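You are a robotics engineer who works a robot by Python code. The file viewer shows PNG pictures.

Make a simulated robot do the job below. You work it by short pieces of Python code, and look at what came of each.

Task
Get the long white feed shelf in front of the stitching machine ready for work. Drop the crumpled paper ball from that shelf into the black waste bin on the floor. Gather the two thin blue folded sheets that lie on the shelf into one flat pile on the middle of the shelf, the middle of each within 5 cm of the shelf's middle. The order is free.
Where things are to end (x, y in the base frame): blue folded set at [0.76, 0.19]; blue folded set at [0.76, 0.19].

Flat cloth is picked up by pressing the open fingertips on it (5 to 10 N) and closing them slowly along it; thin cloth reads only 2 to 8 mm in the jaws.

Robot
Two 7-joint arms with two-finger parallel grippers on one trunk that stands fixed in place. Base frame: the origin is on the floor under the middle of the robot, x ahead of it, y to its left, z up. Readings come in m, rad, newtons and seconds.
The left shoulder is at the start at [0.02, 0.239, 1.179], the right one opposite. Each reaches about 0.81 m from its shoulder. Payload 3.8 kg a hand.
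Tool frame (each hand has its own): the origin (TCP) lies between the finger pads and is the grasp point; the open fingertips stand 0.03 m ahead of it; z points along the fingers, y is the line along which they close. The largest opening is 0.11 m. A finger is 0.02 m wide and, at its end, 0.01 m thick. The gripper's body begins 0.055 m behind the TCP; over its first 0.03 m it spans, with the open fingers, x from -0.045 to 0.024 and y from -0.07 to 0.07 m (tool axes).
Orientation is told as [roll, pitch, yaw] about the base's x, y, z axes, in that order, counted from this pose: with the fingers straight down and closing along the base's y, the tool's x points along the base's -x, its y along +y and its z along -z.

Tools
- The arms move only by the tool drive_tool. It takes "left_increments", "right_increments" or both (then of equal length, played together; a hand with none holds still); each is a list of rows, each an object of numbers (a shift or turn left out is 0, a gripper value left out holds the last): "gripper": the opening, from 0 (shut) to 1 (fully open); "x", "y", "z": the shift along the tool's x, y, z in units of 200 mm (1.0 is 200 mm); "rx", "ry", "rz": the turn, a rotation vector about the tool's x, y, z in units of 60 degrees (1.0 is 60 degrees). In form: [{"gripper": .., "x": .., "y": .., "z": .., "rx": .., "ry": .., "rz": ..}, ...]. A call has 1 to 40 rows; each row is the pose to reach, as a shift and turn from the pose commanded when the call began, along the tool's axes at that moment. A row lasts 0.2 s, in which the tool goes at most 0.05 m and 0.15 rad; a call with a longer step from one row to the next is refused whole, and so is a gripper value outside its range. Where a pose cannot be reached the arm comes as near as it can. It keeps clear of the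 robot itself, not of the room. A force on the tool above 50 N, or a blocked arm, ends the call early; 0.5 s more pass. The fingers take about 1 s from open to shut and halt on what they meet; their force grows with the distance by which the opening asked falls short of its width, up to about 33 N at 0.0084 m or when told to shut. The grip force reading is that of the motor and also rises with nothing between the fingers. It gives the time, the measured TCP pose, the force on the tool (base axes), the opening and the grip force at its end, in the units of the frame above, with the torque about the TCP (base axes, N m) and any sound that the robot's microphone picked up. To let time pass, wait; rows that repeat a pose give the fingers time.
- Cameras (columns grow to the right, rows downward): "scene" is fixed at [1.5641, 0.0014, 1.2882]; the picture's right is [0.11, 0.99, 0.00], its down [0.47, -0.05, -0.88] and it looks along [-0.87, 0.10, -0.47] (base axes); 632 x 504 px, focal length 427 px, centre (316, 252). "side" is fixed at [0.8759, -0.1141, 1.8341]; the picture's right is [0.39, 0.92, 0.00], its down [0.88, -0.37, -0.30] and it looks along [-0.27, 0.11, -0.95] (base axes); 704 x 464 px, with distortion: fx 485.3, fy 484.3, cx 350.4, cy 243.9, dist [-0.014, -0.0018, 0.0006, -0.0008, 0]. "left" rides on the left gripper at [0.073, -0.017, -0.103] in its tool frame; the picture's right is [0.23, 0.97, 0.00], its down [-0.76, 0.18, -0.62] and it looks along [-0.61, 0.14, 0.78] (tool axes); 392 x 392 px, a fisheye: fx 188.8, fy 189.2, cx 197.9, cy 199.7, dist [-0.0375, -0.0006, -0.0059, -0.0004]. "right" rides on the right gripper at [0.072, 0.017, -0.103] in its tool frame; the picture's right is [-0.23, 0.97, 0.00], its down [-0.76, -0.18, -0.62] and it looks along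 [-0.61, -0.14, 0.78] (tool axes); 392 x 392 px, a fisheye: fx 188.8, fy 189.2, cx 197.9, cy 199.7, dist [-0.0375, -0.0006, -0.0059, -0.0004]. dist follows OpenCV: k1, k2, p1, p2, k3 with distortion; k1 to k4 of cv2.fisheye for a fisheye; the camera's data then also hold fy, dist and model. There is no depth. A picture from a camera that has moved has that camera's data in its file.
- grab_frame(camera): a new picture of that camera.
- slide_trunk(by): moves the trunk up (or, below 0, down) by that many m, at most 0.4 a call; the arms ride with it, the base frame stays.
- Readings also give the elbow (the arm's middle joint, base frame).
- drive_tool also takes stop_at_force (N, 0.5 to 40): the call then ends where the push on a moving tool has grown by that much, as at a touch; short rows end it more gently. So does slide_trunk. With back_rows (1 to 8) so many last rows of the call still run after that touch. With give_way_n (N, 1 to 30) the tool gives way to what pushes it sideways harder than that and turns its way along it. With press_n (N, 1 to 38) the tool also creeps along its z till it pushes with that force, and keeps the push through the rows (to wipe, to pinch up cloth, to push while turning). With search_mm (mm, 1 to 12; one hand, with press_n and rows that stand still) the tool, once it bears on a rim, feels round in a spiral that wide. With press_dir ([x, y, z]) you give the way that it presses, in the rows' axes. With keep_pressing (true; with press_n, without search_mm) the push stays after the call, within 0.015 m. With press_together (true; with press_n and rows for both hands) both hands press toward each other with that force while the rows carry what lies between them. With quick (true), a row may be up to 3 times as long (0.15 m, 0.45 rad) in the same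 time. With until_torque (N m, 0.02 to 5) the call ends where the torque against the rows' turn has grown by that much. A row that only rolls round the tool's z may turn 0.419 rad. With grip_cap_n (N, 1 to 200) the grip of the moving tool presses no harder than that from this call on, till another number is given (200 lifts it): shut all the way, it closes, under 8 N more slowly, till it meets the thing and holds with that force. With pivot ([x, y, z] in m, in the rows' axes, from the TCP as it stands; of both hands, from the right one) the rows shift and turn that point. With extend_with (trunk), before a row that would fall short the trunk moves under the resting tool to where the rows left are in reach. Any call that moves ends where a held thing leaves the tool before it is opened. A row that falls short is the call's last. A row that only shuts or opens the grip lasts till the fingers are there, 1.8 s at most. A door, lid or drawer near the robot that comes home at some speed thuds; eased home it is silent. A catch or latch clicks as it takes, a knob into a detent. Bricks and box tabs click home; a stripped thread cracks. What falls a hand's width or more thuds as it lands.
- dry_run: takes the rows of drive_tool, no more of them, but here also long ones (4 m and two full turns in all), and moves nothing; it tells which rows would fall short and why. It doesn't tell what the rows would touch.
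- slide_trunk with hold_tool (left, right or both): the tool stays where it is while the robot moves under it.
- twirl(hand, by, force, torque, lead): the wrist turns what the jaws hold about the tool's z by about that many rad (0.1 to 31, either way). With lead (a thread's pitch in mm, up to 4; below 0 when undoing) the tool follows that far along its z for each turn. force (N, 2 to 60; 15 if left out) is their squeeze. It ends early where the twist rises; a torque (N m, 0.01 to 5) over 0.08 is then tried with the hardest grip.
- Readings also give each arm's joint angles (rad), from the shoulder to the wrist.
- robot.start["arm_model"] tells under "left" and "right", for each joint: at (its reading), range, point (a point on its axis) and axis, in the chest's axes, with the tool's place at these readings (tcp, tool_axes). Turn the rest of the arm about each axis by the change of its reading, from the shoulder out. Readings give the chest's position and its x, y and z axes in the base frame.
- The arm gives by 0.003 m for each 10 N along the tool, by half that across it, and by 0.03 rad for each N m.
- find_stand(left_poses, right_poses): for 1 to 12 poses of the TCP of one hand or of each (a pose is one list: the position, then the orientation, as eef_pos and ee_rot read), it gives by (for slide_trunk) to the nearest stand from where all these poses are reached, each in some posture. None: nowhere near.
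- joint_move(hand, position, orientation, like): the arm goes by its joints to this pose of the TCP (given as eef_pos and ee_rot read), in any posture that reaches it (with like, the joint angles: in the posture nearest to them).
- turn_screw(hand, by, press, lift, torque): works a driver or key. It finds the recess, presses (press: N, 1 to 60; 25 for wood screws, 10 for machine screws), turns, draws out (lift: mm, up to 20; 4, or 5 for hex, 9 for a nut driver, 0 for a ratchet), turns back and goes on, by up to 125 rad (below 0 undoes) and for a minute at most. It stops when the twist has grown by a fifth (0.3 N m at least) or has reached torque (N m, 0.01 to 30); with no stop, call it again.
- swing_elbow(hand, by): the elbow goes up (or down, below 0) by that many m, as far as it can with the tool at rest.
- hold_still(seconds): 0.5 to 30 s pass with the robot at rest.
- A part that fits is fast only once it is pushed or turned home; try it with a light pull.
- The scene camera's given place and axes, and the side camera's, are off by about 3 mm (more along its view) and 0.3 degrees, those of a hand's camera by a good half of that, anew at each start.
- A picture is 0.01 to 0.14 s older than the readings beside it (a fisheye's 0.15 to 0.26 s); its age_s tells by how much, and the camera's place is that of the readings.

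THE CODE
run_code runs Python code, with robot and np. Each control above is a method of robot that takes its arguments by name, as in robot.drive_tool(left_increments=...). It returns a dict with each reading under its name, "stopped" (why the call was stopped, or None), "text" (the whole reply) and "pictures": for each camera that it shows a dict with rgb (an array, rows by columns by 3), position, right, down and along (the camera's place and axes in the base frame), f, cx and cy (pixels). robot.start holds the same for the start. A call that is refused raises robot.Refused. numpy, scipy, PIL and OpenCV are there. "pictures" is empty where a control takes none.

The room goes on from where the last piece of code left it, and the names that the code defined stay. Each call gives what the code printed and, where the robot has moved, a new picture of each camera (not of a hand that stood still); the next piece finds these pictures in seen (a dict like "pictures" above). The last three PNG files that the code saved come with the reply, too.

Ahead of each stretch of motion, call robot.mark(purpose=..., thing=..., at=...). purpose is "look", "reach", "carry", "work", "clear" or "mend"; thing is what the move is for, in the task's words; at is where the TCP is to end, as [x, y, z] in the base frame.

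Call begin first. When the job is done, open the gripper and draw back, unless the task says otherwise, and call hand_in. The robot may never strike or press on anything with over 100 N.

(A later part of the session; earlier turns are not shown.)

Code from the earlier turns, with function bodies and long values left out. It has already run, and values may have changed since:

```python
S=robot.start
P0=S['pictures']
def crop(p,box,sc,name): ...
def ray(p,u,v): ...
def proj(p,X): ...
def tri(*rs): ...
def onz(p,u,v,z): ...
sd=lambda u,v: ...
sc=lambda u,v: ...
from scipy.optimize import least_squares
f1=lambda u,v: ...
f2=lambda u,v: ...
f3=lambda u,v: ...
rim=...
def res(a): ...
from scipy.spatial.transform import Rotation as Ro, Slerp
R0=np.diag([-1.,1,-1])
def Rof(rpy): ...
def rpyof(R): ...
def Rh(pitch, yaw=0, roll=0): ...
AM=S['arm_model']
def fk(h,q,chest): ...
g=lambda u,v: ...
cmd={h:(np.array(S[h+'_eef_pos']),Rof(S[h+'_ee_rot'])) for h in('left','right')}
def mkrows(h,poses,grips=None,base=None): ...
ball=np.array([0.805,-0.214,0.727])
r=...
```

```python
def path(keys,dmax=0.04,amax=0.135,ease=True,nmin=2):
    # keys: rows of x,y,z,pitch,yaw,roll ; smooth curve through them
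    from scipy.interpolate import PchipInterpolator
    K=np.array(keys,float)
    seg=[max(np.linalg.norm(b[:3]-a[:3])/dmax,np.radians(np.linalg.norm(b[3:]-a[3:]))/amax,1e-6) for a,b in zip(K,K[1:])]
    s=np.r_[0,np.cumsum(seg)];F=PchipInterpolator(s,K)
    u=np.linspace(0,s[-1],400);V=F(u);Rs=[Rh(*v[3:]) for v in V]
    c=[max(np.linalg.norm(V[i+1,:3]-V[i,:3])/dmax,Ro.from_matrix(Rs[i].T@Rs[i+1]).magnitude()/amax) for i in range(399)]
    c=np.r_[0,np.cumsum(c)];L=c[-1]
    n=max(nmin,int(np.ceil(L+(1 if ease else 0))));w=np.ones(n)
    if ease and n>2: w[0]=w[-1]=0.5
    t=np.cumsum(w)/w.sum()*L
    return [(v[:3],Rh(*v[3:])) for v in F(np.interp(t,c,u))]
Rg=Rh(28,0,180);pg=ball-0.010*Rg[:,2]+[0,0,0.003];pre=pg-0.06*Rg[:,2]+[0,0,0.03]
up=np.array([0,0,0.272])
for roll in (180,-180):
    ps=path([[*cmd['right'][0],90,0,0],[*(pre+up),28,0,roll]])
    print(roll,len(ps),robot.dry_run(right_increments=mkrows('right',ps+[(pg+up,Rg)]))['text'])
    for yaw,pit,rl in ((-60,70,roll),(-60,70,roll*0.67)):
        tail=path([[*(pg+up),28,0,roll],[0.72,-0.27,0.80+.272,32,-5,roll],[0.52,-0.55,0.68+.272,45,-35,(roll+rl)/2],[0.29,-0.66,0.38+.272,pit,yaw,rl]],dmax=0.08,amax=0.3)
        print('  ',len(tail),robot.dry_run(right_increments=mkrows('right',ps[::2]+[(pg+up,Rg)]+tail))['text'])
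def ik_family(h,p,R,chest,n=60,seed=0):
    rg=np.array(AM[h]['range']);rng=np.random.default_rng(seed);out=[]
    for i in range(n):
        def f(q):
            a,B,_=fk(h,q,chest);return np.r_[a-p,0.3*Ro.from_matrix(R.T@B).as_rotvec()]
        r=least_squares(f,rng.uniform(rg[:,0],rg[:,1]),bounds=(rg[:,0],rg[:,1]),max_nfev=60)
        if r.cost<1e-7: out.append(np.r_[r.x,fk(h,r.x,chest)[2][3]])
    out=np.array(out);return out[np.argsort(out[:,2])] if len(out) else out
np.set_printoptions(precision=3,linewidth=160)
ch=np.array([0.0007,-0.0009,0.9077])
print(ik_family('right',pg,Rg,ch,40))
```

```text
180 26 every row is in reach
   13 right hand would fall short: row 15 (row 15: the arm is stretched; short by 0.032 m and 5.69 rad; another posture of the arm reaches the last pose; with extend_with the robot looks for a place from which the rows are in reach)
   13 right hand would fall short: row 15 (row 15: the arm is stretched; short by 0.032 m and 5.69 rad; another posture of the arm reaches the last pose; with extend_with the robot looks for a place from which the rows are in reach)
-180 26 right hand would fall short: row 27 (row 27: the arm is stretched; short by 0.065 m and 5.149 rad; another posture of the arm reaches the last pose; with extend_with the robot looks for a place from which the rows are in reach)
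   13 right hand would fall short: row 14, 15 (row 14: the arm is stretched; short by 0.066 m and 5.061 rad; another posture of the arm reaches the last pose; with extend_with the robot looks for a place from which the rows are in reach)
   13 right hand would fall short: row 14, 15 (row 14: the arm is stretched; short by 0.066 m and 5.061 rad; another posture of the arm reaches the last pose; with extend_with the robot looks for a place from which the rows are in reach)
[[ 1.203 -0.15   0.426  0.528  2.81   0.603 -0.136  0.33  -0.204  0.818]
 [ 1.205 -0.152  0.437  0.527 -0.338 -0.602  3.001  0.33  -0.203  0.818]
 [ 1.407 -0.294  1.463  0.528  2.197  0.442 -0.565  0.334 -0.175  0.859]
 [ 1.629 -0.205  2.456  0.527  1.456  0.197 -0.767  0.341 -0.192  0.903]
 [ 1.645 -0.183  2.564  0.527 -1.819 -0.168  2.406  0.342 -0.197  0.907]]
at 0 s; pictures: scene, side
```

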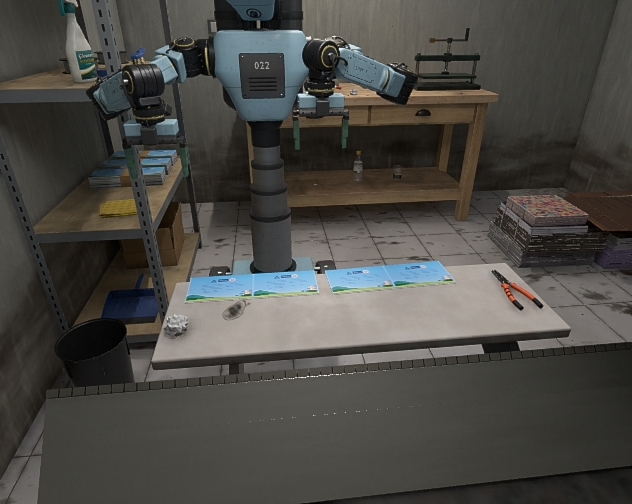

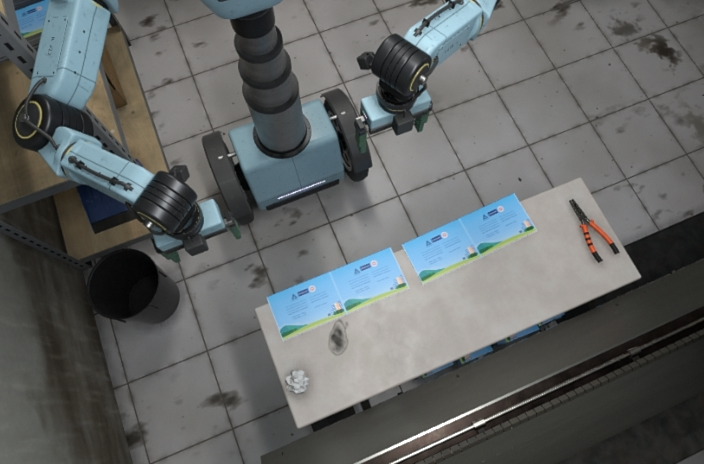

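```python
def mkrows(h,poses,grips=None,base=None):
    p0,Q=base or cmd[h];rows=[];prev=np.zeros(3)
    for i,(p,R) in enumerate(poses):
        d=Q.T@(p-p0)/0.2;r=Ro.from_matrix(Q.T@R).as_rotvec();a=np.linalg.norm(r)
        if a>1e-6:
            r2=r*(a-2*np.pi)/a
            if np.linalg.norm(r2-prev)<np.linalg.norm(r-prev): r=r2
        prev=r;r=r/np.radians(60)
        row=dict(x=d[0],y=d[1],z=d[2],rx=r[0],ry=r[1],rz=r[2])
        if grips is not None and grips[i] is not None: row['gripper']=grips[i]
        rows.append({k:float(v) for k,v in row.items()})
    return rows
def follow(h,q,poses,chest,show=3):
    q=np.array(q,float);rg=np.array(AM[h]['range'])
    for i,(p,R) in enumerate(poses):
        def f(q):
            a,B,_=fk(h,q,chest);return np.r_[a-p,0.3*Ro.from_matrix(B@R.T).as_rotvec()]
        for it in range(25):
            e=f(q)
            if np.linalg.norm(e)<1e-4:break
            J=np.array([(f(q+1e-5*np.eye(7)[k])-e)/1e-5 for k in range(7)]).T
            dq=-J.T@np.linalg.solve(J@J.T+1e-4*np.eye(6),e);dq*=min(1,0.1/np.abs(dq).max())
            q=np.clip(q+dq,rg[:,0],rg[:,1])
        pts=fk(h,q,chest)[2]
        L=np.vstack([np.linspace(pts[1],pts[3],15),np.linspace(pts[3],pts[5],15)])
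        if i%show==0 or i==len(poses)-1: print(i,p,q,'elb',pts[3],'err %.3f post %.3f'%(np.linalg.norm(f(q)),np.linalg.norm(L[:,:2]-[0.06,-0.455],axis=1).min()))
    return q
for roll in (180,-180):
    ps=path([[*cmd['right'][0],90,0,0],[*(pre+up),28,0,roll]])
    print(roll,len(ps),robot.dry_run(right_increments=mkrows('right',ps+[(pg+up,Rg)]))['text'])
    yaw,pit,rl=-75,55,roll
    tail=path([[*(pg+up),28,0,roll],[0.74,-0.27,0.80+.272,30,-8,roll],[0.55,-0.60,0.66+.272,40,-45,(roll+rl)/2],[0.29,-0.67,0.40+.272,pit,yaw,rl]],dmax=0.08,amax=0.3)
    print('  ',len(tail),robot.dry_run(right_increments=mkrows('right',ps[::2]+[(pg+up,Rg)]+tail))['text'])
    follow('right',S['right_joint angles'],ps+[(pg+up,Rg)]+tail,np.array(S['chest position']))
```

```text
180 26 every row is in reach
   13 every row is in reach
0 [ 0.526 -0.26   0.981] [ 1.204  0.661 -1.008  1.461  1.222 -1.837  0.73 ] elb [ 0.278 -0.418  1.098] err 0.000 post 0.155
3 [ 0.552 -0.255  0.992] [ 1.2    0.633 -0.97   1.452  1.118 -1.77   1.086] elb [ 0.283 -0.411  1.096] err 0.000 post 0.159
6 [ 0.579 -0.249  1.002] [ 1.188  0.6   -0.924  1.439  1.007 -1.699  1.44 ] elb [ 0.287 -0.402  1.092] err 0.000 post 0.164
9 [ 0.606 -0.243  1.012] [ 1.167  0.56  -0.871  1.42   0.887 -1.623  1.79 ] elb [ 0.29  -0.392  1.085] err 0.000 post 0.168
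12 [ 0.632 -0.238  1.022] [ 1.141  0.512 -0.809  1.394  0.759 -1.539  2.135] elb [ 0.294 -0.379  1.077] err 0.000 post 0.174
15 [ 0.659 -0.232  1.032] [ 1.11   0.454 -0.737  1.357  0.624 -1.445  2.472] elb [ 0.298 -0.363  1.067] err 0.000 post 0.181
18 [ 0.686 -0.226  1.043] [ 1.079  0.385 -0.655  1.306  0.486 -1.334  2.802] elb [ 0.301 -0.344  1.056] err 0.000 post 0.188
21 [ 0.712 -0.221  1.053] [ 1.002  0.205 -0.384  1.238  0.23  -1.236  3.002] elb [ 0.303 -0.295  1.032] err 0.000 post 0.204
24 [ 0.739 -0.215  1.063] [ 0.984 -0.135  0.135  1.145 -0.141 -1.055  3.002] elb [ 0.304 -0.2    1.027] err 0.000 post 0.219
27 [ 0.778 -0.23   1.035] [ 1.127 -0.197  0.424  0.81  -0.335 -0.793  2.977] elb [ 0.32  -0.189  1.067] err 0.000 post 0.219
30 [ 0.668 -0.404  1.043] [ 0.928 -0.136  0.532  1.403 -0.407 -1.171  2.946] elb [ 0.293 -0.211  1.007] err 0.000 post 0.218
33 [ 0.572 -0.583  0.951] [ 0.801  0.065  0.766  1.382 -0.415 -1.105  3.002] elb [ 0.266 -0.281  0.972] err 0.000 post 0.206
36 [ 0.418 -0.653  0.807] [ 0.682  0.003  1.205  1.428 -0.539 -0.95   3.002] elb [ 0.232 -0.268  0.936] err 0.000 post 0.208
39 [ 0.29  -0.67   0.672] [ 0.586  0.049  1.551  1.258 -0.518 -0.755  3.002] elb [ 0.199 -0.285  0.913] err 0.000 post 0.173
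-180 26 every row is in reach
   13 every row is in reach
0 [ 0.526 -0.26   0.981] [ 1.21   0.664 -1.019  1.461  1.229 -1.831  0.606] elb [ 0.278 -0.418  1.099] err 0.000 post 0.154
3 [ 0.552 -0.255  0.992] [ 1.25   0.657 -1.056  1.452  1.175 -1.724  0.227] elb [ 0.282 -0.416  1.108] err 0.000 post 0.157
6 [ 0.579 -0.249  1.002] [ 1.287  0.65  -1.098  1.438  1.12  -1.61  -0.144] elb [ 0.286 -0.414  1.116] err 0.000 post 0.159
9 [ 0.606 -0.243  1.012] [ 1.322  0.64  -1.146  1.42   1.063 -1.489 -0.507] elb [ 0.29  -0.411  1.124] err 0.000 post 0.161
12 [ 0.632 -0.238  1.022] [ 1.357  0.628 -1.201  1.393  1.003 -1.36  -0.859] elb [ 0.294 -0.407  1.131] err 0.000 post 0.163
15 [ 0.659 -0.232  1.032] [ 1.391  0.61  -1.265  1.356  0.938 -1.226 -1.197] elb [ 0.298 -0.401  1.138] err 0.000 post 0.166
18 [ 0.686 -0.226  1.043] [ 1.427  0.586 -1.339  1.306  0.866 -1.085 -1.519] elb [ 0.303 -0.394  1.146] err 0.000 post 0.170
21 [ 0.712 -0.221  1.053] [ 1.464  0.551 -1.423  1.237  0.783 -0.939 -1.816] elb [ 0.309 -0.384  1.153] err 0.000 post 0.175
24 [ 0.739 -0.215  1.063] [ 1.501  0.503 -1.519  1.145  0.683 -0.79  -2.078] elb [ 0.317 -0.369  1.16 ] err 0.000 post 0.182
27 [ 0.778 -0.23   1.035] [ 1.474  0.36  -1.557  0.81   0.736 -0.631 -2.213] elb [ 0.331 -0.326  1.15 ] err 0.000 post 0.197
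30 [ 0.668 -0.404  1.043] [ 1.499  0.877 -1.557  1.402  0.635 -1.    -1.932] elb [ 0.249 -0.469  1.164] err 0.000 post 0.124
33 [ 0.572 -0.583  0.951] [ 1.343  1.156 -1.593  1.382  0.617 -0.943 -1.772] elb [ 0.174 -0.523  1.144] err 0.000 post 0.068
36 [ 0.418 -0.653  0.807] [ 1.06   1.312 -1.691  1.428  0.578 -0.904 -1.324] elb [ 0.116 -0.544  1.122] err 0.000 post 0.029
39 [ 0.29  -0.67   0.672] [ 0.757  1.247 -1.792  1.257  0.563 -0.684 -0.921] elb [ 0.105 -0.536  1.081] err 0.000 post 0.021
at 0 s; pictures: scene, side
```

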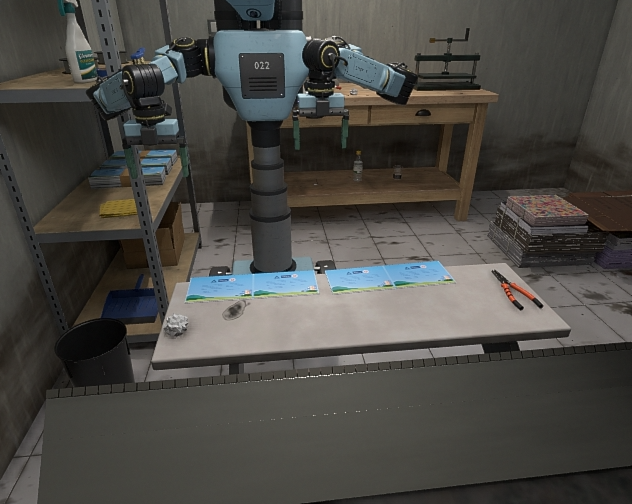

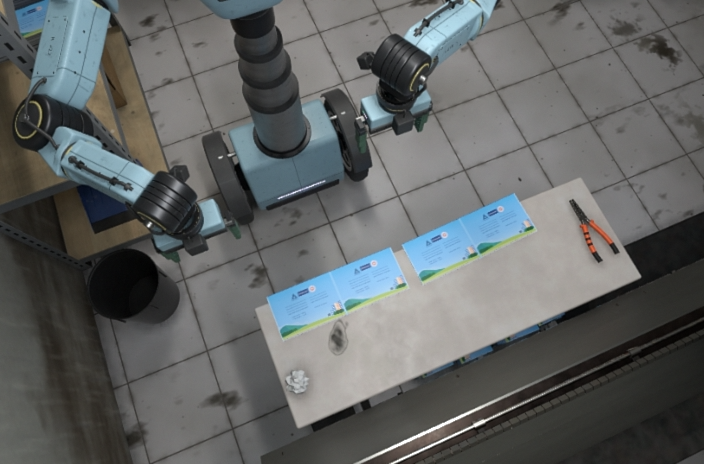

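```python
last=S
def go(h,poses,grips=None,**kw):
    global last
    r=robot.drive_tool(**{h+'_increments':mkrows(h,poses,grips)},**kw);last=r
    cmd[h]=poses[-1] if not r['stopped'] and 'press_n' not in kw else (np.array(r[h+'_eef_pos']),Rof(r[h+'_ee_rot']))
    print(r['text']);return r
robot.mark(purpose='reach',thing='crumpled paper ball',at=[float(v) for v in pg])
ps=path([[*cmd['right'][0],90,0,0],[*(pre+up),28,0,180]])
r=go('right',ps)
print(pre+up,rpyof(Rg))
```

```text
t: 5.7
left_eef_pos: [0.4665, 0.1401, 1.0217]
left_ee_rot: [0.0, 0.001, 0.001]
left_force: [1.0, -0.3, 0.7]
left_moment: [-0.02, -0.01, -0.02]
left_grip_width: 0.1099
left_grip_force: 0.0
left_joint angles: [1.346, 0.527, -1.152, 1.679, 1.401, -1.888, 1.086]
left_elbow: [0.3081, 0.3794, 1.1273]
right_eef_pos: [0.744, -0.2129, 1.0639]
right_ee_rot: [0.004, 1.083, -3.14]
right_force: [-0.2, 0.0, -0.4]
right_moment: [0.01, 0.01, 0.02]
right_grip_width: 0.1098
right_grip_force: 0.0
right_joint angles: [1.005, -0.18, 0.215, 1.117, -0.19, -1.007, 3.012]
right_elbow: [0.3021, -0.1851, 1.0305]
right joints allow a turn about the tool's z of: [0.175, -6.283]
trunk travel left (down, up): [-0.276, 0.294]
chest position: [0.0003, 0.0005, 1.1791]
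chest axes: [[1.0, 0.0, -0.0001], [0.0, 1.0, 0.0], [0.0001, 0.0, 1.0]]
[ 0.743 -0.214  1.065] [0.    1.082 3.142]
at 6 s; pictures: scene, right, side
```

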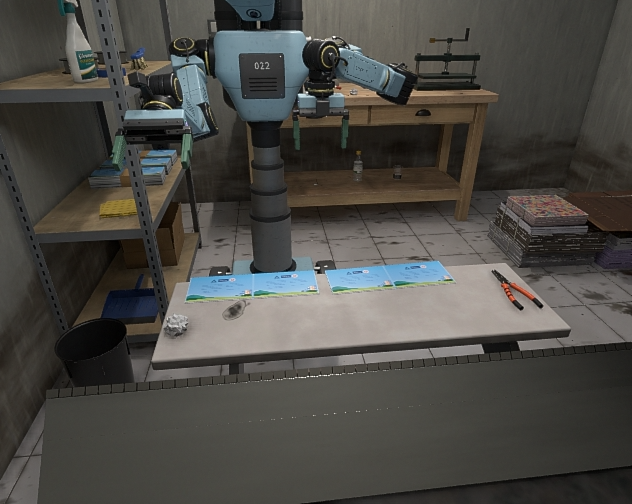

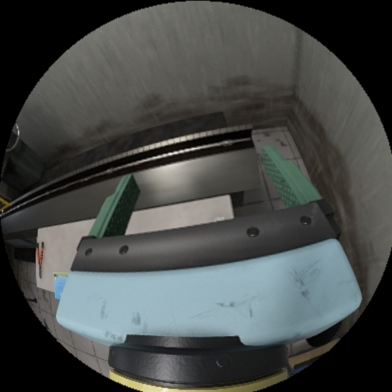

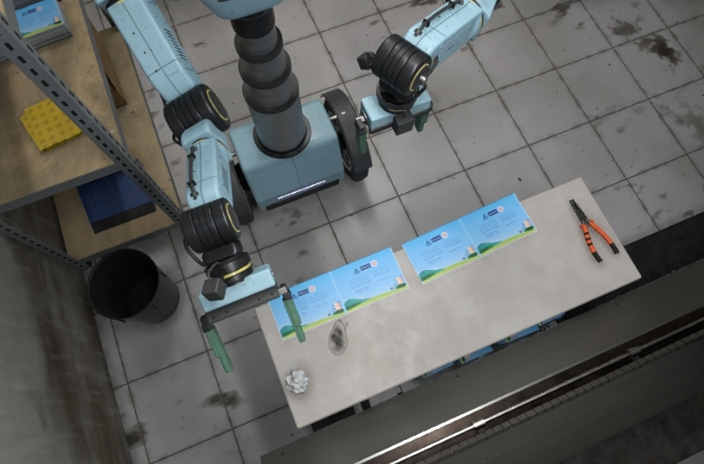

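```python
P1=dict(seen)
r=robot.slide_trunk(by=-0.272);last=r;print(r['text'])
for h in cmd: cmd[h]=(cmd[h][0]-up,cmd[h][1])
print(cmd)
```

```text
t: 9.7
left_eef_pos: [0.466, 0.1394, 0.7528]
left_ee_rot: [0.0, 0.001, 0.001]
left_force: [0.3, -0.2, -0.2]
left_moment: [0.0, 0.02, 0.03]
left_grip_width: 0.1099
left_grip_force: 0.0
left_joint angles: [1.346, 0.527, -1.154, 1.679, 1.401, -1.887, 1.086]
left_elbow: [0.3118, 0.3786, 0.8531]
right_eef_pos: [0.743, -0.2126, 0.7946]
right_ee_rot: [0.007, 1.083, -3.139]
right_force: [-0.4, -0.4, 0.7]
right_moment: [-0.01, 0.01, 0.03]
right_grip_width: 0.1098
right_grip_force: 0.0
right_joint angles: [1.004, -0.18, 0.213, 1.117, -0.19, -1.007, 3.012]
right_elbow: [0.305, -0.1879, 0.7625]
trunk travel left (down, up): [-0.004, 0.566]
chest position: [0.0006, -0.0007, 0.9081]
chest axes: [[1.0, 0.0, 0.0], [0.0, 1.0, 0.0], [0.0, 0.0, 1.0]]
{'left': (array([0.467, 0.14 , 0.75 ]), array([[-1.   , -0.001, -0.001],
       [-0.001,  1.   , -0.   ],
       [ 0.001, -0.   , -1.   ]])), 'right': (array([ 0.743, -0.214,  0.793]), array([[ 0.469,  0.   ,  0.883],
       [ 0.   , -1.   ,  0.   ],
       [ 0.883,  0.   , -0.469]]))}
at 10 s; pictures: scene, right, left, side
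```

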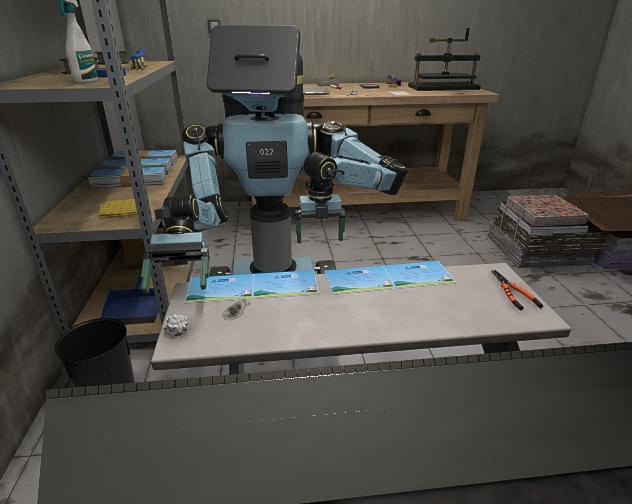

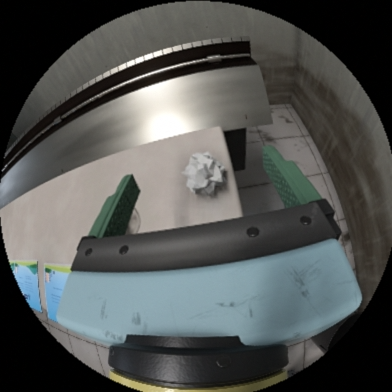

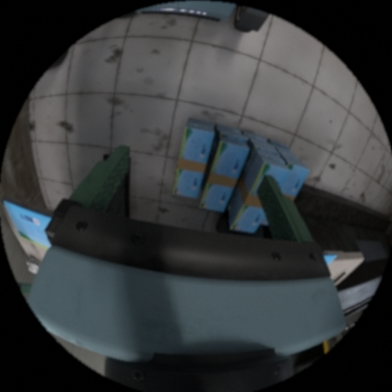

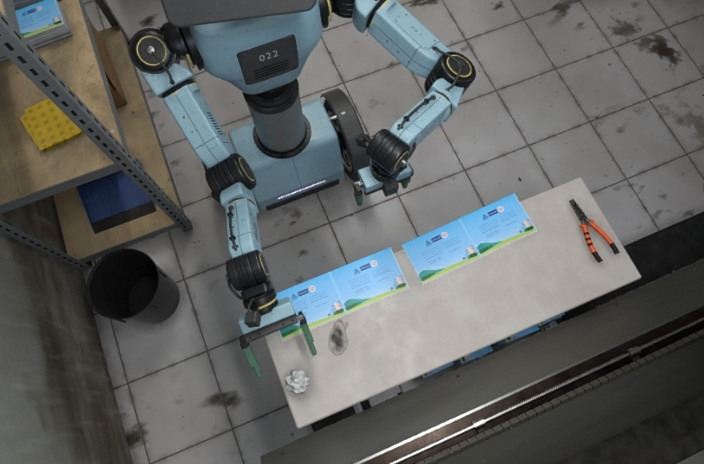

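```python
P2=dict(seen)
np.set_printoptions(precision=4)
crop(P2['right'],(100,100,320,240),6,'a.png')
crop(P2['side'],(230,320,370,440),8,'b.png')
crop(P2['scene'],(125,240,265,380),7,'c.png')
rs=[ray(P2['right'],204,173.5),ray(P0['side'],*sd(172,665)),ray(P0['scene'],*sc(108,257))]
print(tri(*rs),tri(rs[0],rs[2]),tri(rs[0],rs[1]))
rs=[ray(P2['right'],222,126),ray(P0['side'],*sd(173,803)),ray(P0['scene'],*sc(35,368))]
print(tri(*rs),tri(rs[0],rs[2]),tri(rs[0],rs[1]))
```

```text
(array([ 0.8043, -0.2135,  0.7161]), [0.0006, 0.0012, 0.0018]) (array([ 0.8046, -0.2141,  0.7162]), [0.0012, 0.0012]) (array([ 0.804 , -0.2127,  0.7164]), [0.0003, 0.0003])
(array([ 0.8945, -0.249 ,  0.698 ]), [0.0008, 0.0011, 0.0003]) (array([ 0.8947, -0.2496,  0.698 ]), [0.0002, 0.0002]) (array([ 0.8943, -0.2489,  0.6983]), [0.0009, 0.0009])
at 10 s; pictures: a.png, b.png, c.png
```

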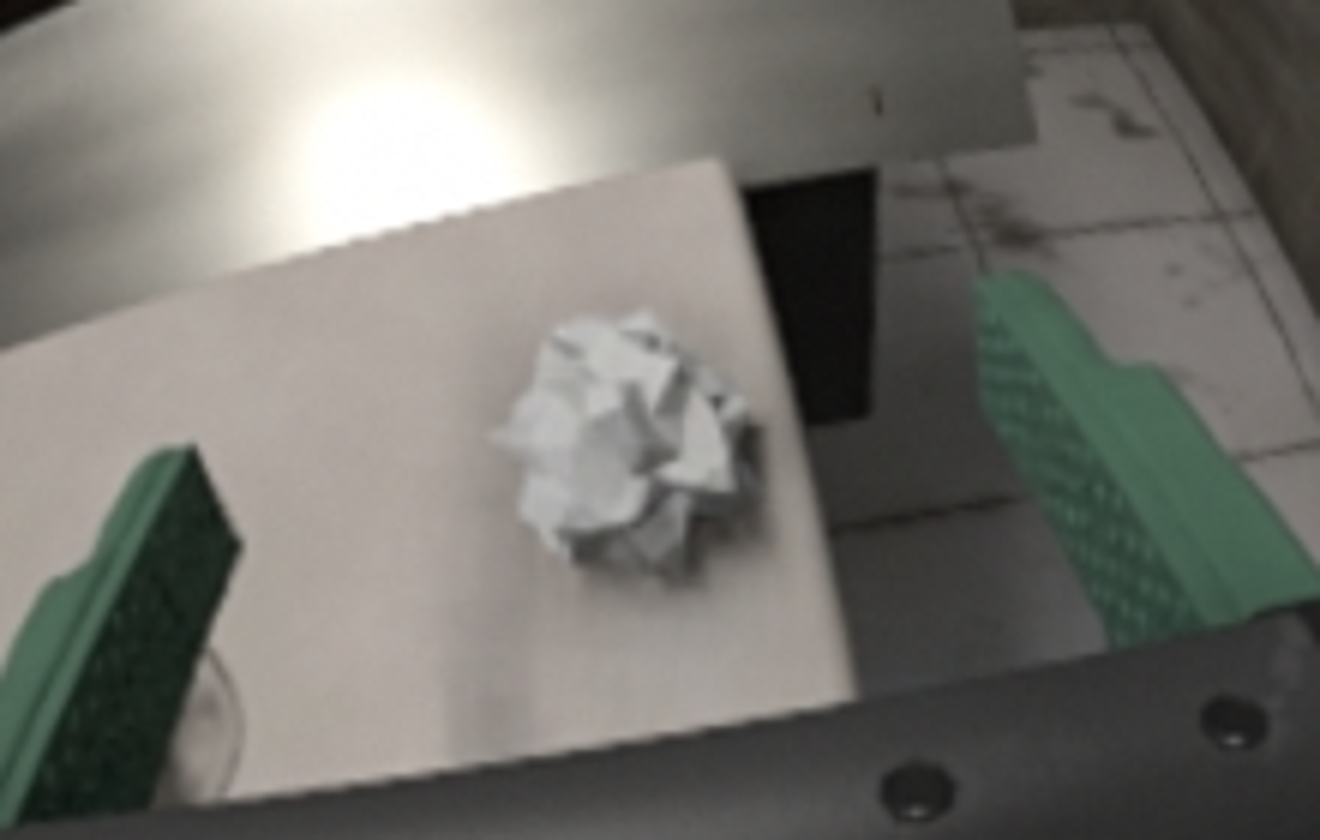

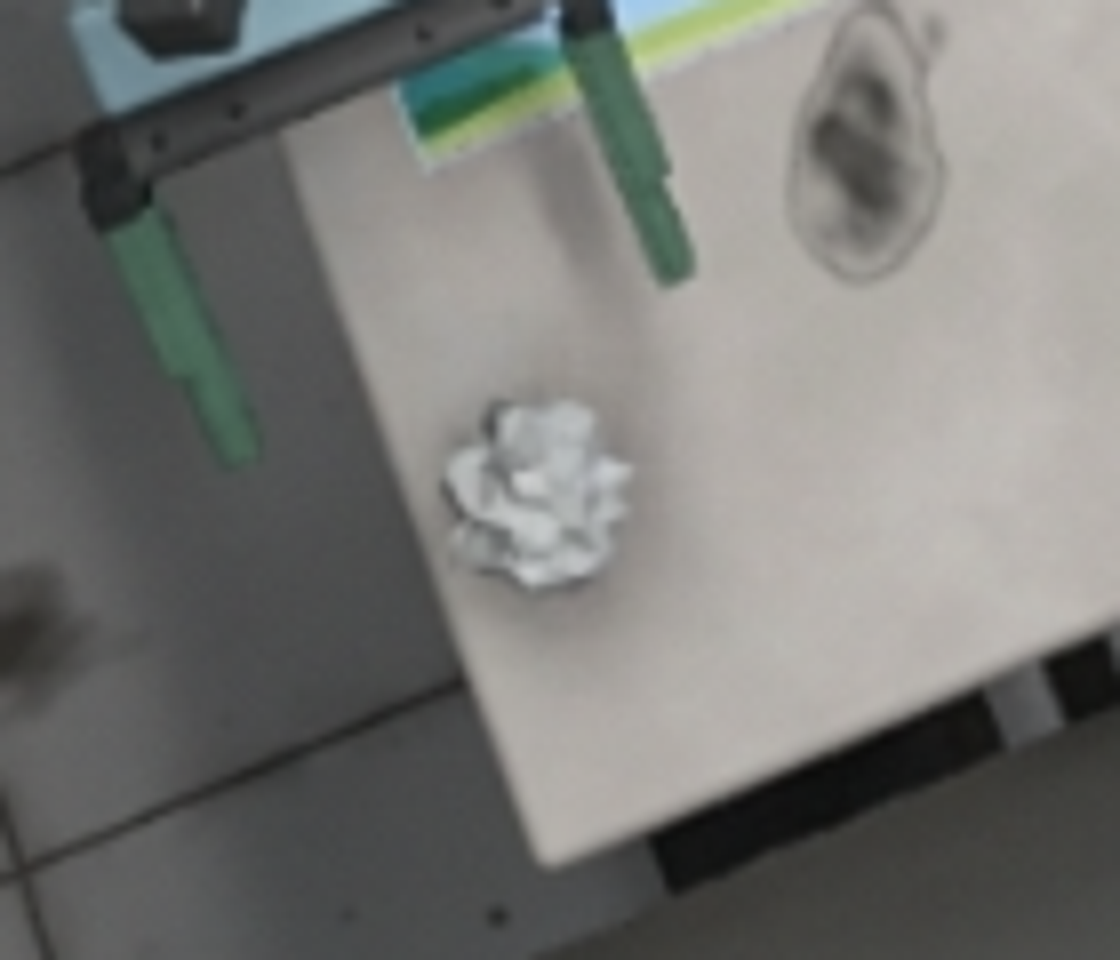

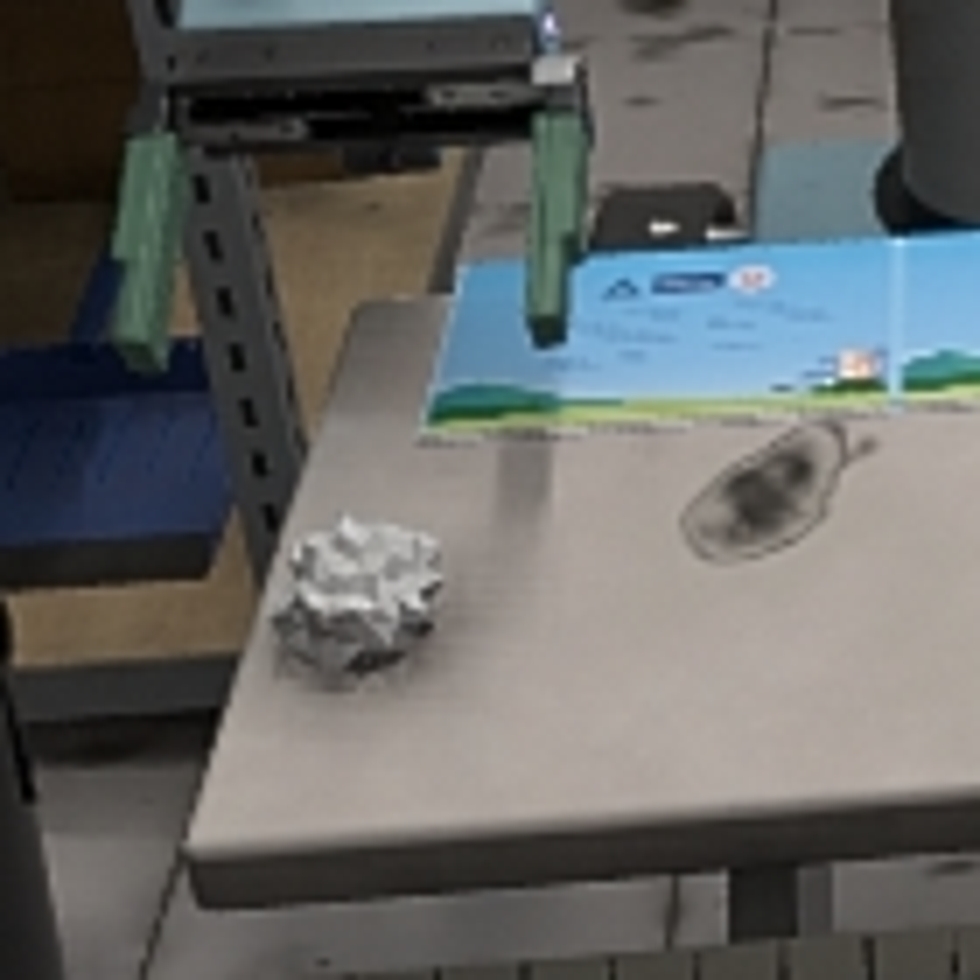

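```python
a8=lambda u,v:(230+(u+.5)/8-.5,320+(v+.5)/8-.5)
b7=lambda u,v:(125+(u+.5)/7-.5,240+(v+.5)/7-.5)
c6=lambda u,v:(100+(u+.5)/6-.5,100+(v+.5)/6-.5)
p=np.array(last['right_eef_pos']);R=Rof(last['right_ee_rot'])
for s_,a,b in ((1,(240,468),(148,345)),(-1,(677,283),(547,318))):
    X=p+R@[0.01,s_*0.06,0.03]
    print(X,tri(ray(P2['side'],*a8(*a)),ray(P2['scene'],*b7(*b))),proj(P2['side'],X),a8(*a),proj(P2['scene'],X),b7(*b))
print('stain dot',tri(ray(P2['side'],*a8(934,28)),ray(P2['scene'],*b7(866,443))))
print('stain dark',tri(ray(P2['side'],*a8(875,92)),ray(P2['scene'],*b7(797,470))))
print('sheet corner',tri(ray(P2['side'],*a8(424,172)),ray(P2['scene'],*b7(420,434))))
for k,(a,b) in {'A1':((217,386),(277,120)),'A2':((401,310),(464,107)),'B1':((614,225),(678,94)),'B2':((781,147),(850,79))}.items():
    print(k,*tri(ray(P0['side'],*sd(*a)),ray(P0['scene'],*sc(*b))))
print(tri(ray(P0['right'],*f3(895,485)),ray(P0['scene'],*sc(277,120))),tri(ray(P0['right'],*f3(895,485)),ray(P0['side'],*sd(217,386))))
print(tri(ray(P0['right'],*f3(1113,462)),ray(P0['scene'],*sc(464,107))),tri(ray(P0['right'],*f3(1113,462)),ray(P0['side'],*sd(401,310))))
for q in ([0.01,.055,.03],[-0.01,.055,.03],[0.01,-.055,.03],[-0.01,-.055,.03]): print((proj(P2['right'],p+R@q)-100+.5)*6)
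```

```text
[ 0.774  -0.2727  0.7896] (array([ 0.7723, -0.273 ,  0.792 ]), [0.0021, 0.0021]) [[260.9775 378.2144]] (259.5625, 378.0625) [[144.8392 290.3413]] (145.71428571428572, 288.85714285714283)
[ 0.7744 -0.1527  0.7892] (array([ 0.7727, -0.153 ,  0.7934]), [0.0003, 0.0003]) [[314.8668 355.741 ]] (314.1875, 354.9375) [[202.8876 287.1259]] (202.71428571428572, 285.0)
stain dot (array([ 0.7257, -0.0628,  0.7076]), [0.0012, 0.0012])
stain dark (array([ 0.7359, -0.0854,  0.7056]), [0.0012, 0.0012])
sheet corner (array([ 0.7078, -0.2121,  0.7103]), [0.0003, 0.0003])
A1 [ 0.6189 -0.1065  0.7083] [0.0015, 0.0015]
A2 [0.618  0.0523 0.7097] [0.0008, 0.0008]
B1 [0.6192 0.2403 0.7111] [0.0011, 0.0011]
B2 [0.6111 0.3984 0.7113] [0.0008, 0.0008]
(array([ 0.6173, -0.1104,  0.7063]), [0.0022, 0.0022]) (array([ 0.6186, -0.1079,  0.7012]), [0.0032, 0.0032])
(array([0.6165, 0.0486, 0.7062]), [0.0037, 0.0037]) (array([0.6179, 0.0522, 0.6995]), [0.0033, 0.0033])
[[969.6761 281.8652]]
[[978.1064 412.1369]]
[[184.9054 445.7238]]
[[237.4978 555.6935]]
at 10 s; pictures: none, as the robot has not moved
```

```python
pg=np.array([0.794,-0.2145,0.7295])
robot.mark(purpose='reach',thing='crumpled paper ball',at=pg.tolist())
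ps=path([[*cmd['right'][0],28,0,180],[*pg,28,0,180]],dmax=0.014)
r=go('right',ps,grips=list(np.linspace(0.96,0.75,len(ps))))
if not r['stopped'] and np.linalg.norm(r['right_force'])<5 and np.linalg.norm(np.array(r['right_eef_pos'])-pg)<0.005:
    r=go('right',[cmd['right']],grips=[0.0],grip_cap_n=12)
```

```text
t: 11.5
left_eef_pos: [0.466, 0.1395, 0.7523]
left_ee_rot: [0.0, 0.001, 0.001]
left_force: [1.3, 0.3, 0.0]
left_moment: [0.01, -0.01, -0.03]
left_grip_width: 0.1099
left_grip_force: 0.0
left_joint angles: [1.344, 0.527, -1.155, 1.681, 1.4, -1.887, 1.086]
left_elbow: [0.3118, 0.3786, 0.8531]
right_eef_pos: [0.7954, -0.2143, 0.7298]
right_ee_rot: [0.009, 1.083, -3.138]
right_force: [-0.2, -0.6, 0.0]
right_moment: [-0.01, -0.01, 0.01]
right_grip_width: 0.0819
right_grip_force: 0.2
right_joint angles: [1.194, -0.136, 0.379, 0.52, -0.307, -0.597, 3.03]
right_elbow: [0.329, -0.2062, 0.8144]
right joints allow a turn about the tool's z of: [0.175, -6.283]
trunk travel left (down, up): [-0.004, 0.566]
chest position: [0.0006, -0.0007, 0.908]
chest axes: [[1.0, 0.0, 0.0], [0.0, 1.0, 0.0], [0.0, 0.0, 1.0]]
t: 14.4
left_eef_pos: [0.4659, 0.1407, 0.7522]
left_ee_rot: [0.0, 0.001, 0.001]
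left_force: [0.8, -0.4, 0.2]
left_mean force: [0.05, 0.08, -0.04]
left_moment: [-0.01, 0.01, 0.01]
left_grip_width: 0.1099
left_grip_force: 0.1
left_joint angles: [1.344, 0.527, -1.155, 1.681, 1.4, -1.887, 1.086]
left_elbow: [0.3118, 0.3786, 0.8531]
right_eef_pos: [0.7954, -0.214, 0.7293]
right_ee_rot: [0.008, 1.082, -3.137]
right_force: [-0.1, 0.3, 0.2]
right_mean force: [-0.07, 0.03, 0.17]
right_moment: [0.0, -0.01, 0.0]
right_grip_width: 0.0471
right_grip_force: 6.3
right_joint angles: [1.194, -0.136, 0.379, 0.52, -0.307, -0.595, 3.03]
right_elbow: [0.329, -0.2062, 0.8144]
right joints allow a turn about the tool's z of: [0.175, -6.283]
trunk travel left (down, up): [-0.004, 0.566]
chest position: [0.0006, -0.0007, 0.908]
chest axes: [[1.0, 0.0, 0.0], [0.0, 1.0, 0.0], [0.0, 0.0, 1.0]]
at 14 s; pictures: scene, right, side
```

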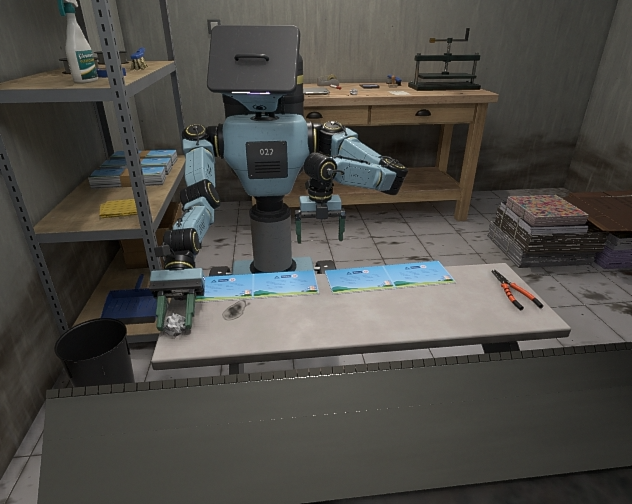

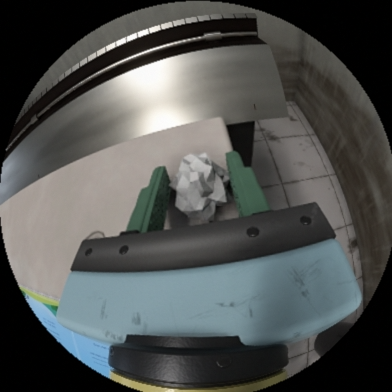

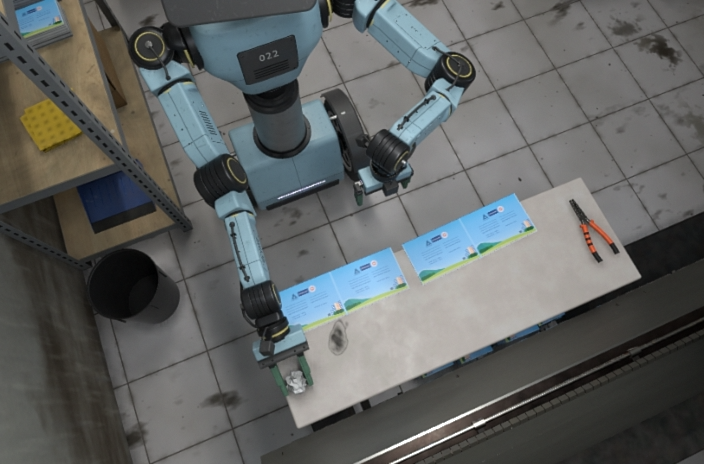

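```python
np.set_printoptions(precision=3)
drop=np.array([0.270,-0.662,0.365])
tail=path([[*pg,28,0,180],[0.772,-0.225,0.785,29,-1,180],[0.70,-0.42,0.78,34,-20,180],[0.53,-0.61,0.63,46,-44,180],[*drop,68,-70,180]],dmax=0.04)
print(len(tail),robot.dry_run(right_increments=mkrows('right',tail))['text'])
follow('right',last['right_joint angles'],tail,np.array(last['chest position']),show=2)
```

```text
25 every row is in reach
0 [ 0.788 -0.215  0.748] [ 1.155 -0.166  0.379  0.673 -0.286 -0.704  2.991] elb [ 0.324 -0.197  0.804] err 0.000 post 0.219
2 [ 0.754 -0.257  0.785] [ 1.072 -0.188  0.39   1.02  -0.292 -0.97   2.948] elb [ 0.314 -0.19   0.78 ] err 0.000 post 0.219
4 [ 0.731 -0.333  0.783] [ 1.038 -0.121  0.435  1.126 -0.314 -1.051  2.956] elb [ 0.311 -0.213  0.768] err 0.000 post 0.218
6 [ 0.706 -0.408  0.781] [ 1.025 -0.042  0.487  1.177 -0.342 -1.109  2.975] elb [ 0.31  -0.24   0.763] err 0.000 post 0.215
8 [ 0.667 -0.474  0.765] [ 0.977  0.023  0.548  1.257 -0.361 -1.175  2.983] elb [ 0.302 -0.262  0.749] err 0.000 post 0.212
10 [ 0.626 -0.531  0.728] [ 0.9    0.079  0.621  1.306 -0.356 -1.194  2.986] elb [ 0.286 -0.282  0.728] err 0.000 post 0.207
12 [ 0.581 -0.577  0.682] [ 0.812  0.123  0.703  1.331 -0.347 -1.188  2.998] elb [ 0.267 -0.298  0.706] err 0.000 post 0.201
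14 [ 0.531 -0.61   0.63 ] [ 0.73   0.123  0.818  1.362 -0.368 -1.175  3.002] elb [ 0.247 -0.301  0.685] err 0.000 post 0.198
16 [ 0.475 -0.629  0.577] [ 0.662  0.095  0.953  1.394 -0.403 -1.161  3.002] elb [ 0.23  -0.294  0.667] err 0.000 post 0.199
18 [ 0.42  -0.644  0.522] [ 0.606  0.084  1.088  1.382 -0.418 -1.13   3.002] elb [ 0.214 -0.293  0.654] err 0.000 post 0.197
20 [ 0.365 -0.655  0.466] [ 0.557  0.092  1.223  1.326 -0.42  -1.086  3.002] elb [ 0.198 -0.297  0.643] err 0.000 post 0.190
22 [ 0.311 -0.661  0.408] [ 0.512  0.123  1.357  1.224 -0.415 -1.028  3.002] elb [ 0.181 -0.308  0.635] err 0.000 post 0.163
24 [ 0.27  -0.662  0.365] [ 0.477  0.163  1.459  1.11  -0.414 -0.972  3.002] elb [ 0.167 -0.321  0.631] err 0.000 post 0.140
at 14 s; pictures: scene, side
```

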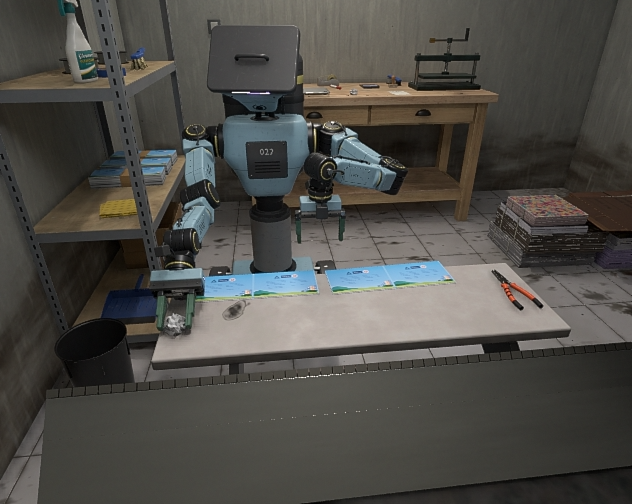

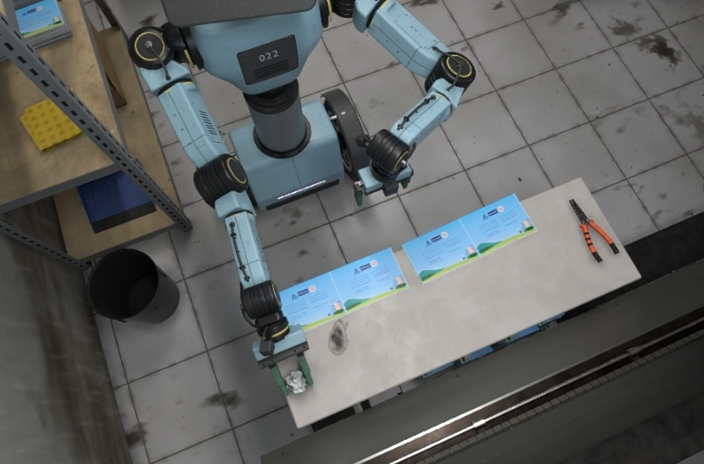

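```python
robot.mark(purpose='carry',thing='crumpled paper ball',at=drop.tolist())
r=go('right',tail)
```

```text
t: 20.0
left_eef_pos: [0.4659, 0.1407, 0.7522]
left_ee_rot: [0.0, 0.001, 0.001]
left_force: [-0.4, 0.3, -0.1]
left_moment: [-0.04, -0.05, 0.0]
left_grip_width: 0.1099
left_grip_force: 0.0
left_joint angles: [1.344, 0.527, -1.155, 1.681, 1.4, -1.887, 1.086]
left_elbow: [0.3118, 0.3786, 0.8531]
right_eef_pos: [0.2721, -0.6602, 0.3646]
right_ee_rot: [0.003, 0.383, 1.916]
right_force: [-0.2, 0.5, 0.4]
right_moment: [0.04, 0.03, -0.03]
right_grip_width: 0.0382
right_grip_force: 9.7
right_joint angles: [0.675, 0.169, 1.758, 1.108, -0.604, -0.867, 2.78]
right_elbow: [0.2123, -0.3197, 0.661]
right joints allow a turn about the tool's z of: [0.873, -6.283]
trunk travel left (down, up): [-0.004, 0.566]
chest position: [0.0006, -0.0007, 0.908]
chest axes: [[1.0, 0.0, 0.0], [0.0, 1.0, 0.0], [0.0, 0.0, 1.0]]
at 20 s; pictures: scene, right, side
```

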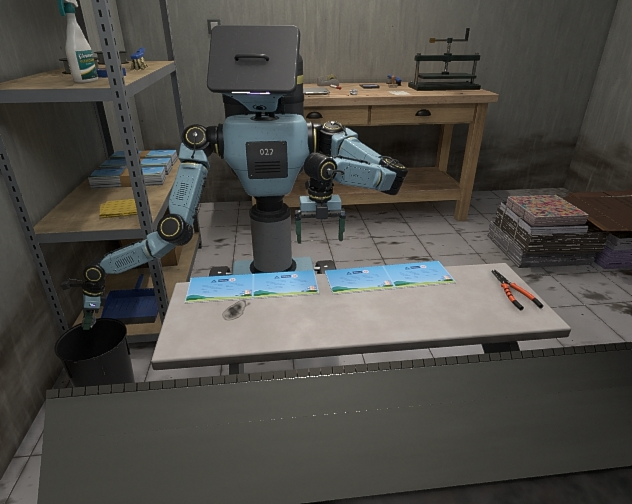

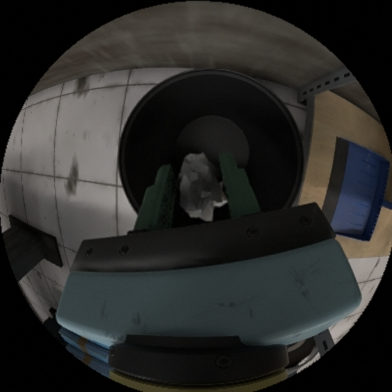

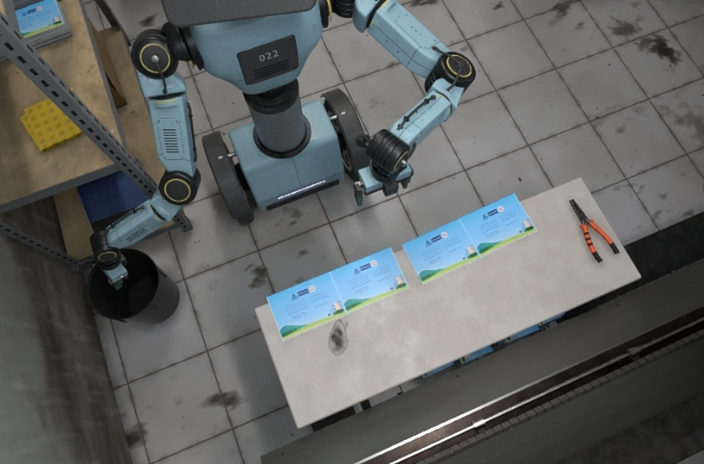

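```python
robot.mark(purpose='clear',thing='crumpled paper ball',at=drop.tolist())
r=go('right',[cmd['right']],grips=[1.0],grip_cap_n=200)
```

```text
t: 21.0
left_eef_pos: [0.4659, 0.1407, 0.7521]
left_ee_rot: [0.0, 0.001, 0.001]
left_force: [-0.7, -1.0, -1.1]
left_mean force: [-0.05, 0.17, -0.44]
left_moment: [0.0, -0.01, -0.02]
left_grip_width: 0.1099
left_grip_force: 0.0
left_joint angles: [1.344, 0.527, -1.155, 1.681, 1.4, -1.887, 1.086]
left_elbow: [0.3118, 0.3786, 0.8531]
right_eef_pos: [0.2719, -0.6601, 0.3647]
right_ee_rot: [0.003, 0.383, 1.918]
right_force: [-0.2, 0.3, -0.5]
right_mean force: [0.06, 0.28, -0.03]
right_moment: [-0.04, -0.02, -0.01]
right_grip_width: 0.1097
right_grip_force: 0.0
right_joint angles: [0.674, 0.168, 1.756, 1.11, -0.602, -0.869, 2.779]
right_elbow: [0.2105, -0.3226, 0.6586]
right joints allow a turn about the tool's z of: [0.873, -6.283]
trunk travel left (down, up): [-0.004, 0.566]
chest position: [0.0006, -0.0007, 0.908]
chest axes: [[1.0, 0.0, 0.0], [0.0, 1.0, 0.0], [0.0, 0.0, 1.0]]
heard: thud
at 21 s; pictures: scene, right, side
```

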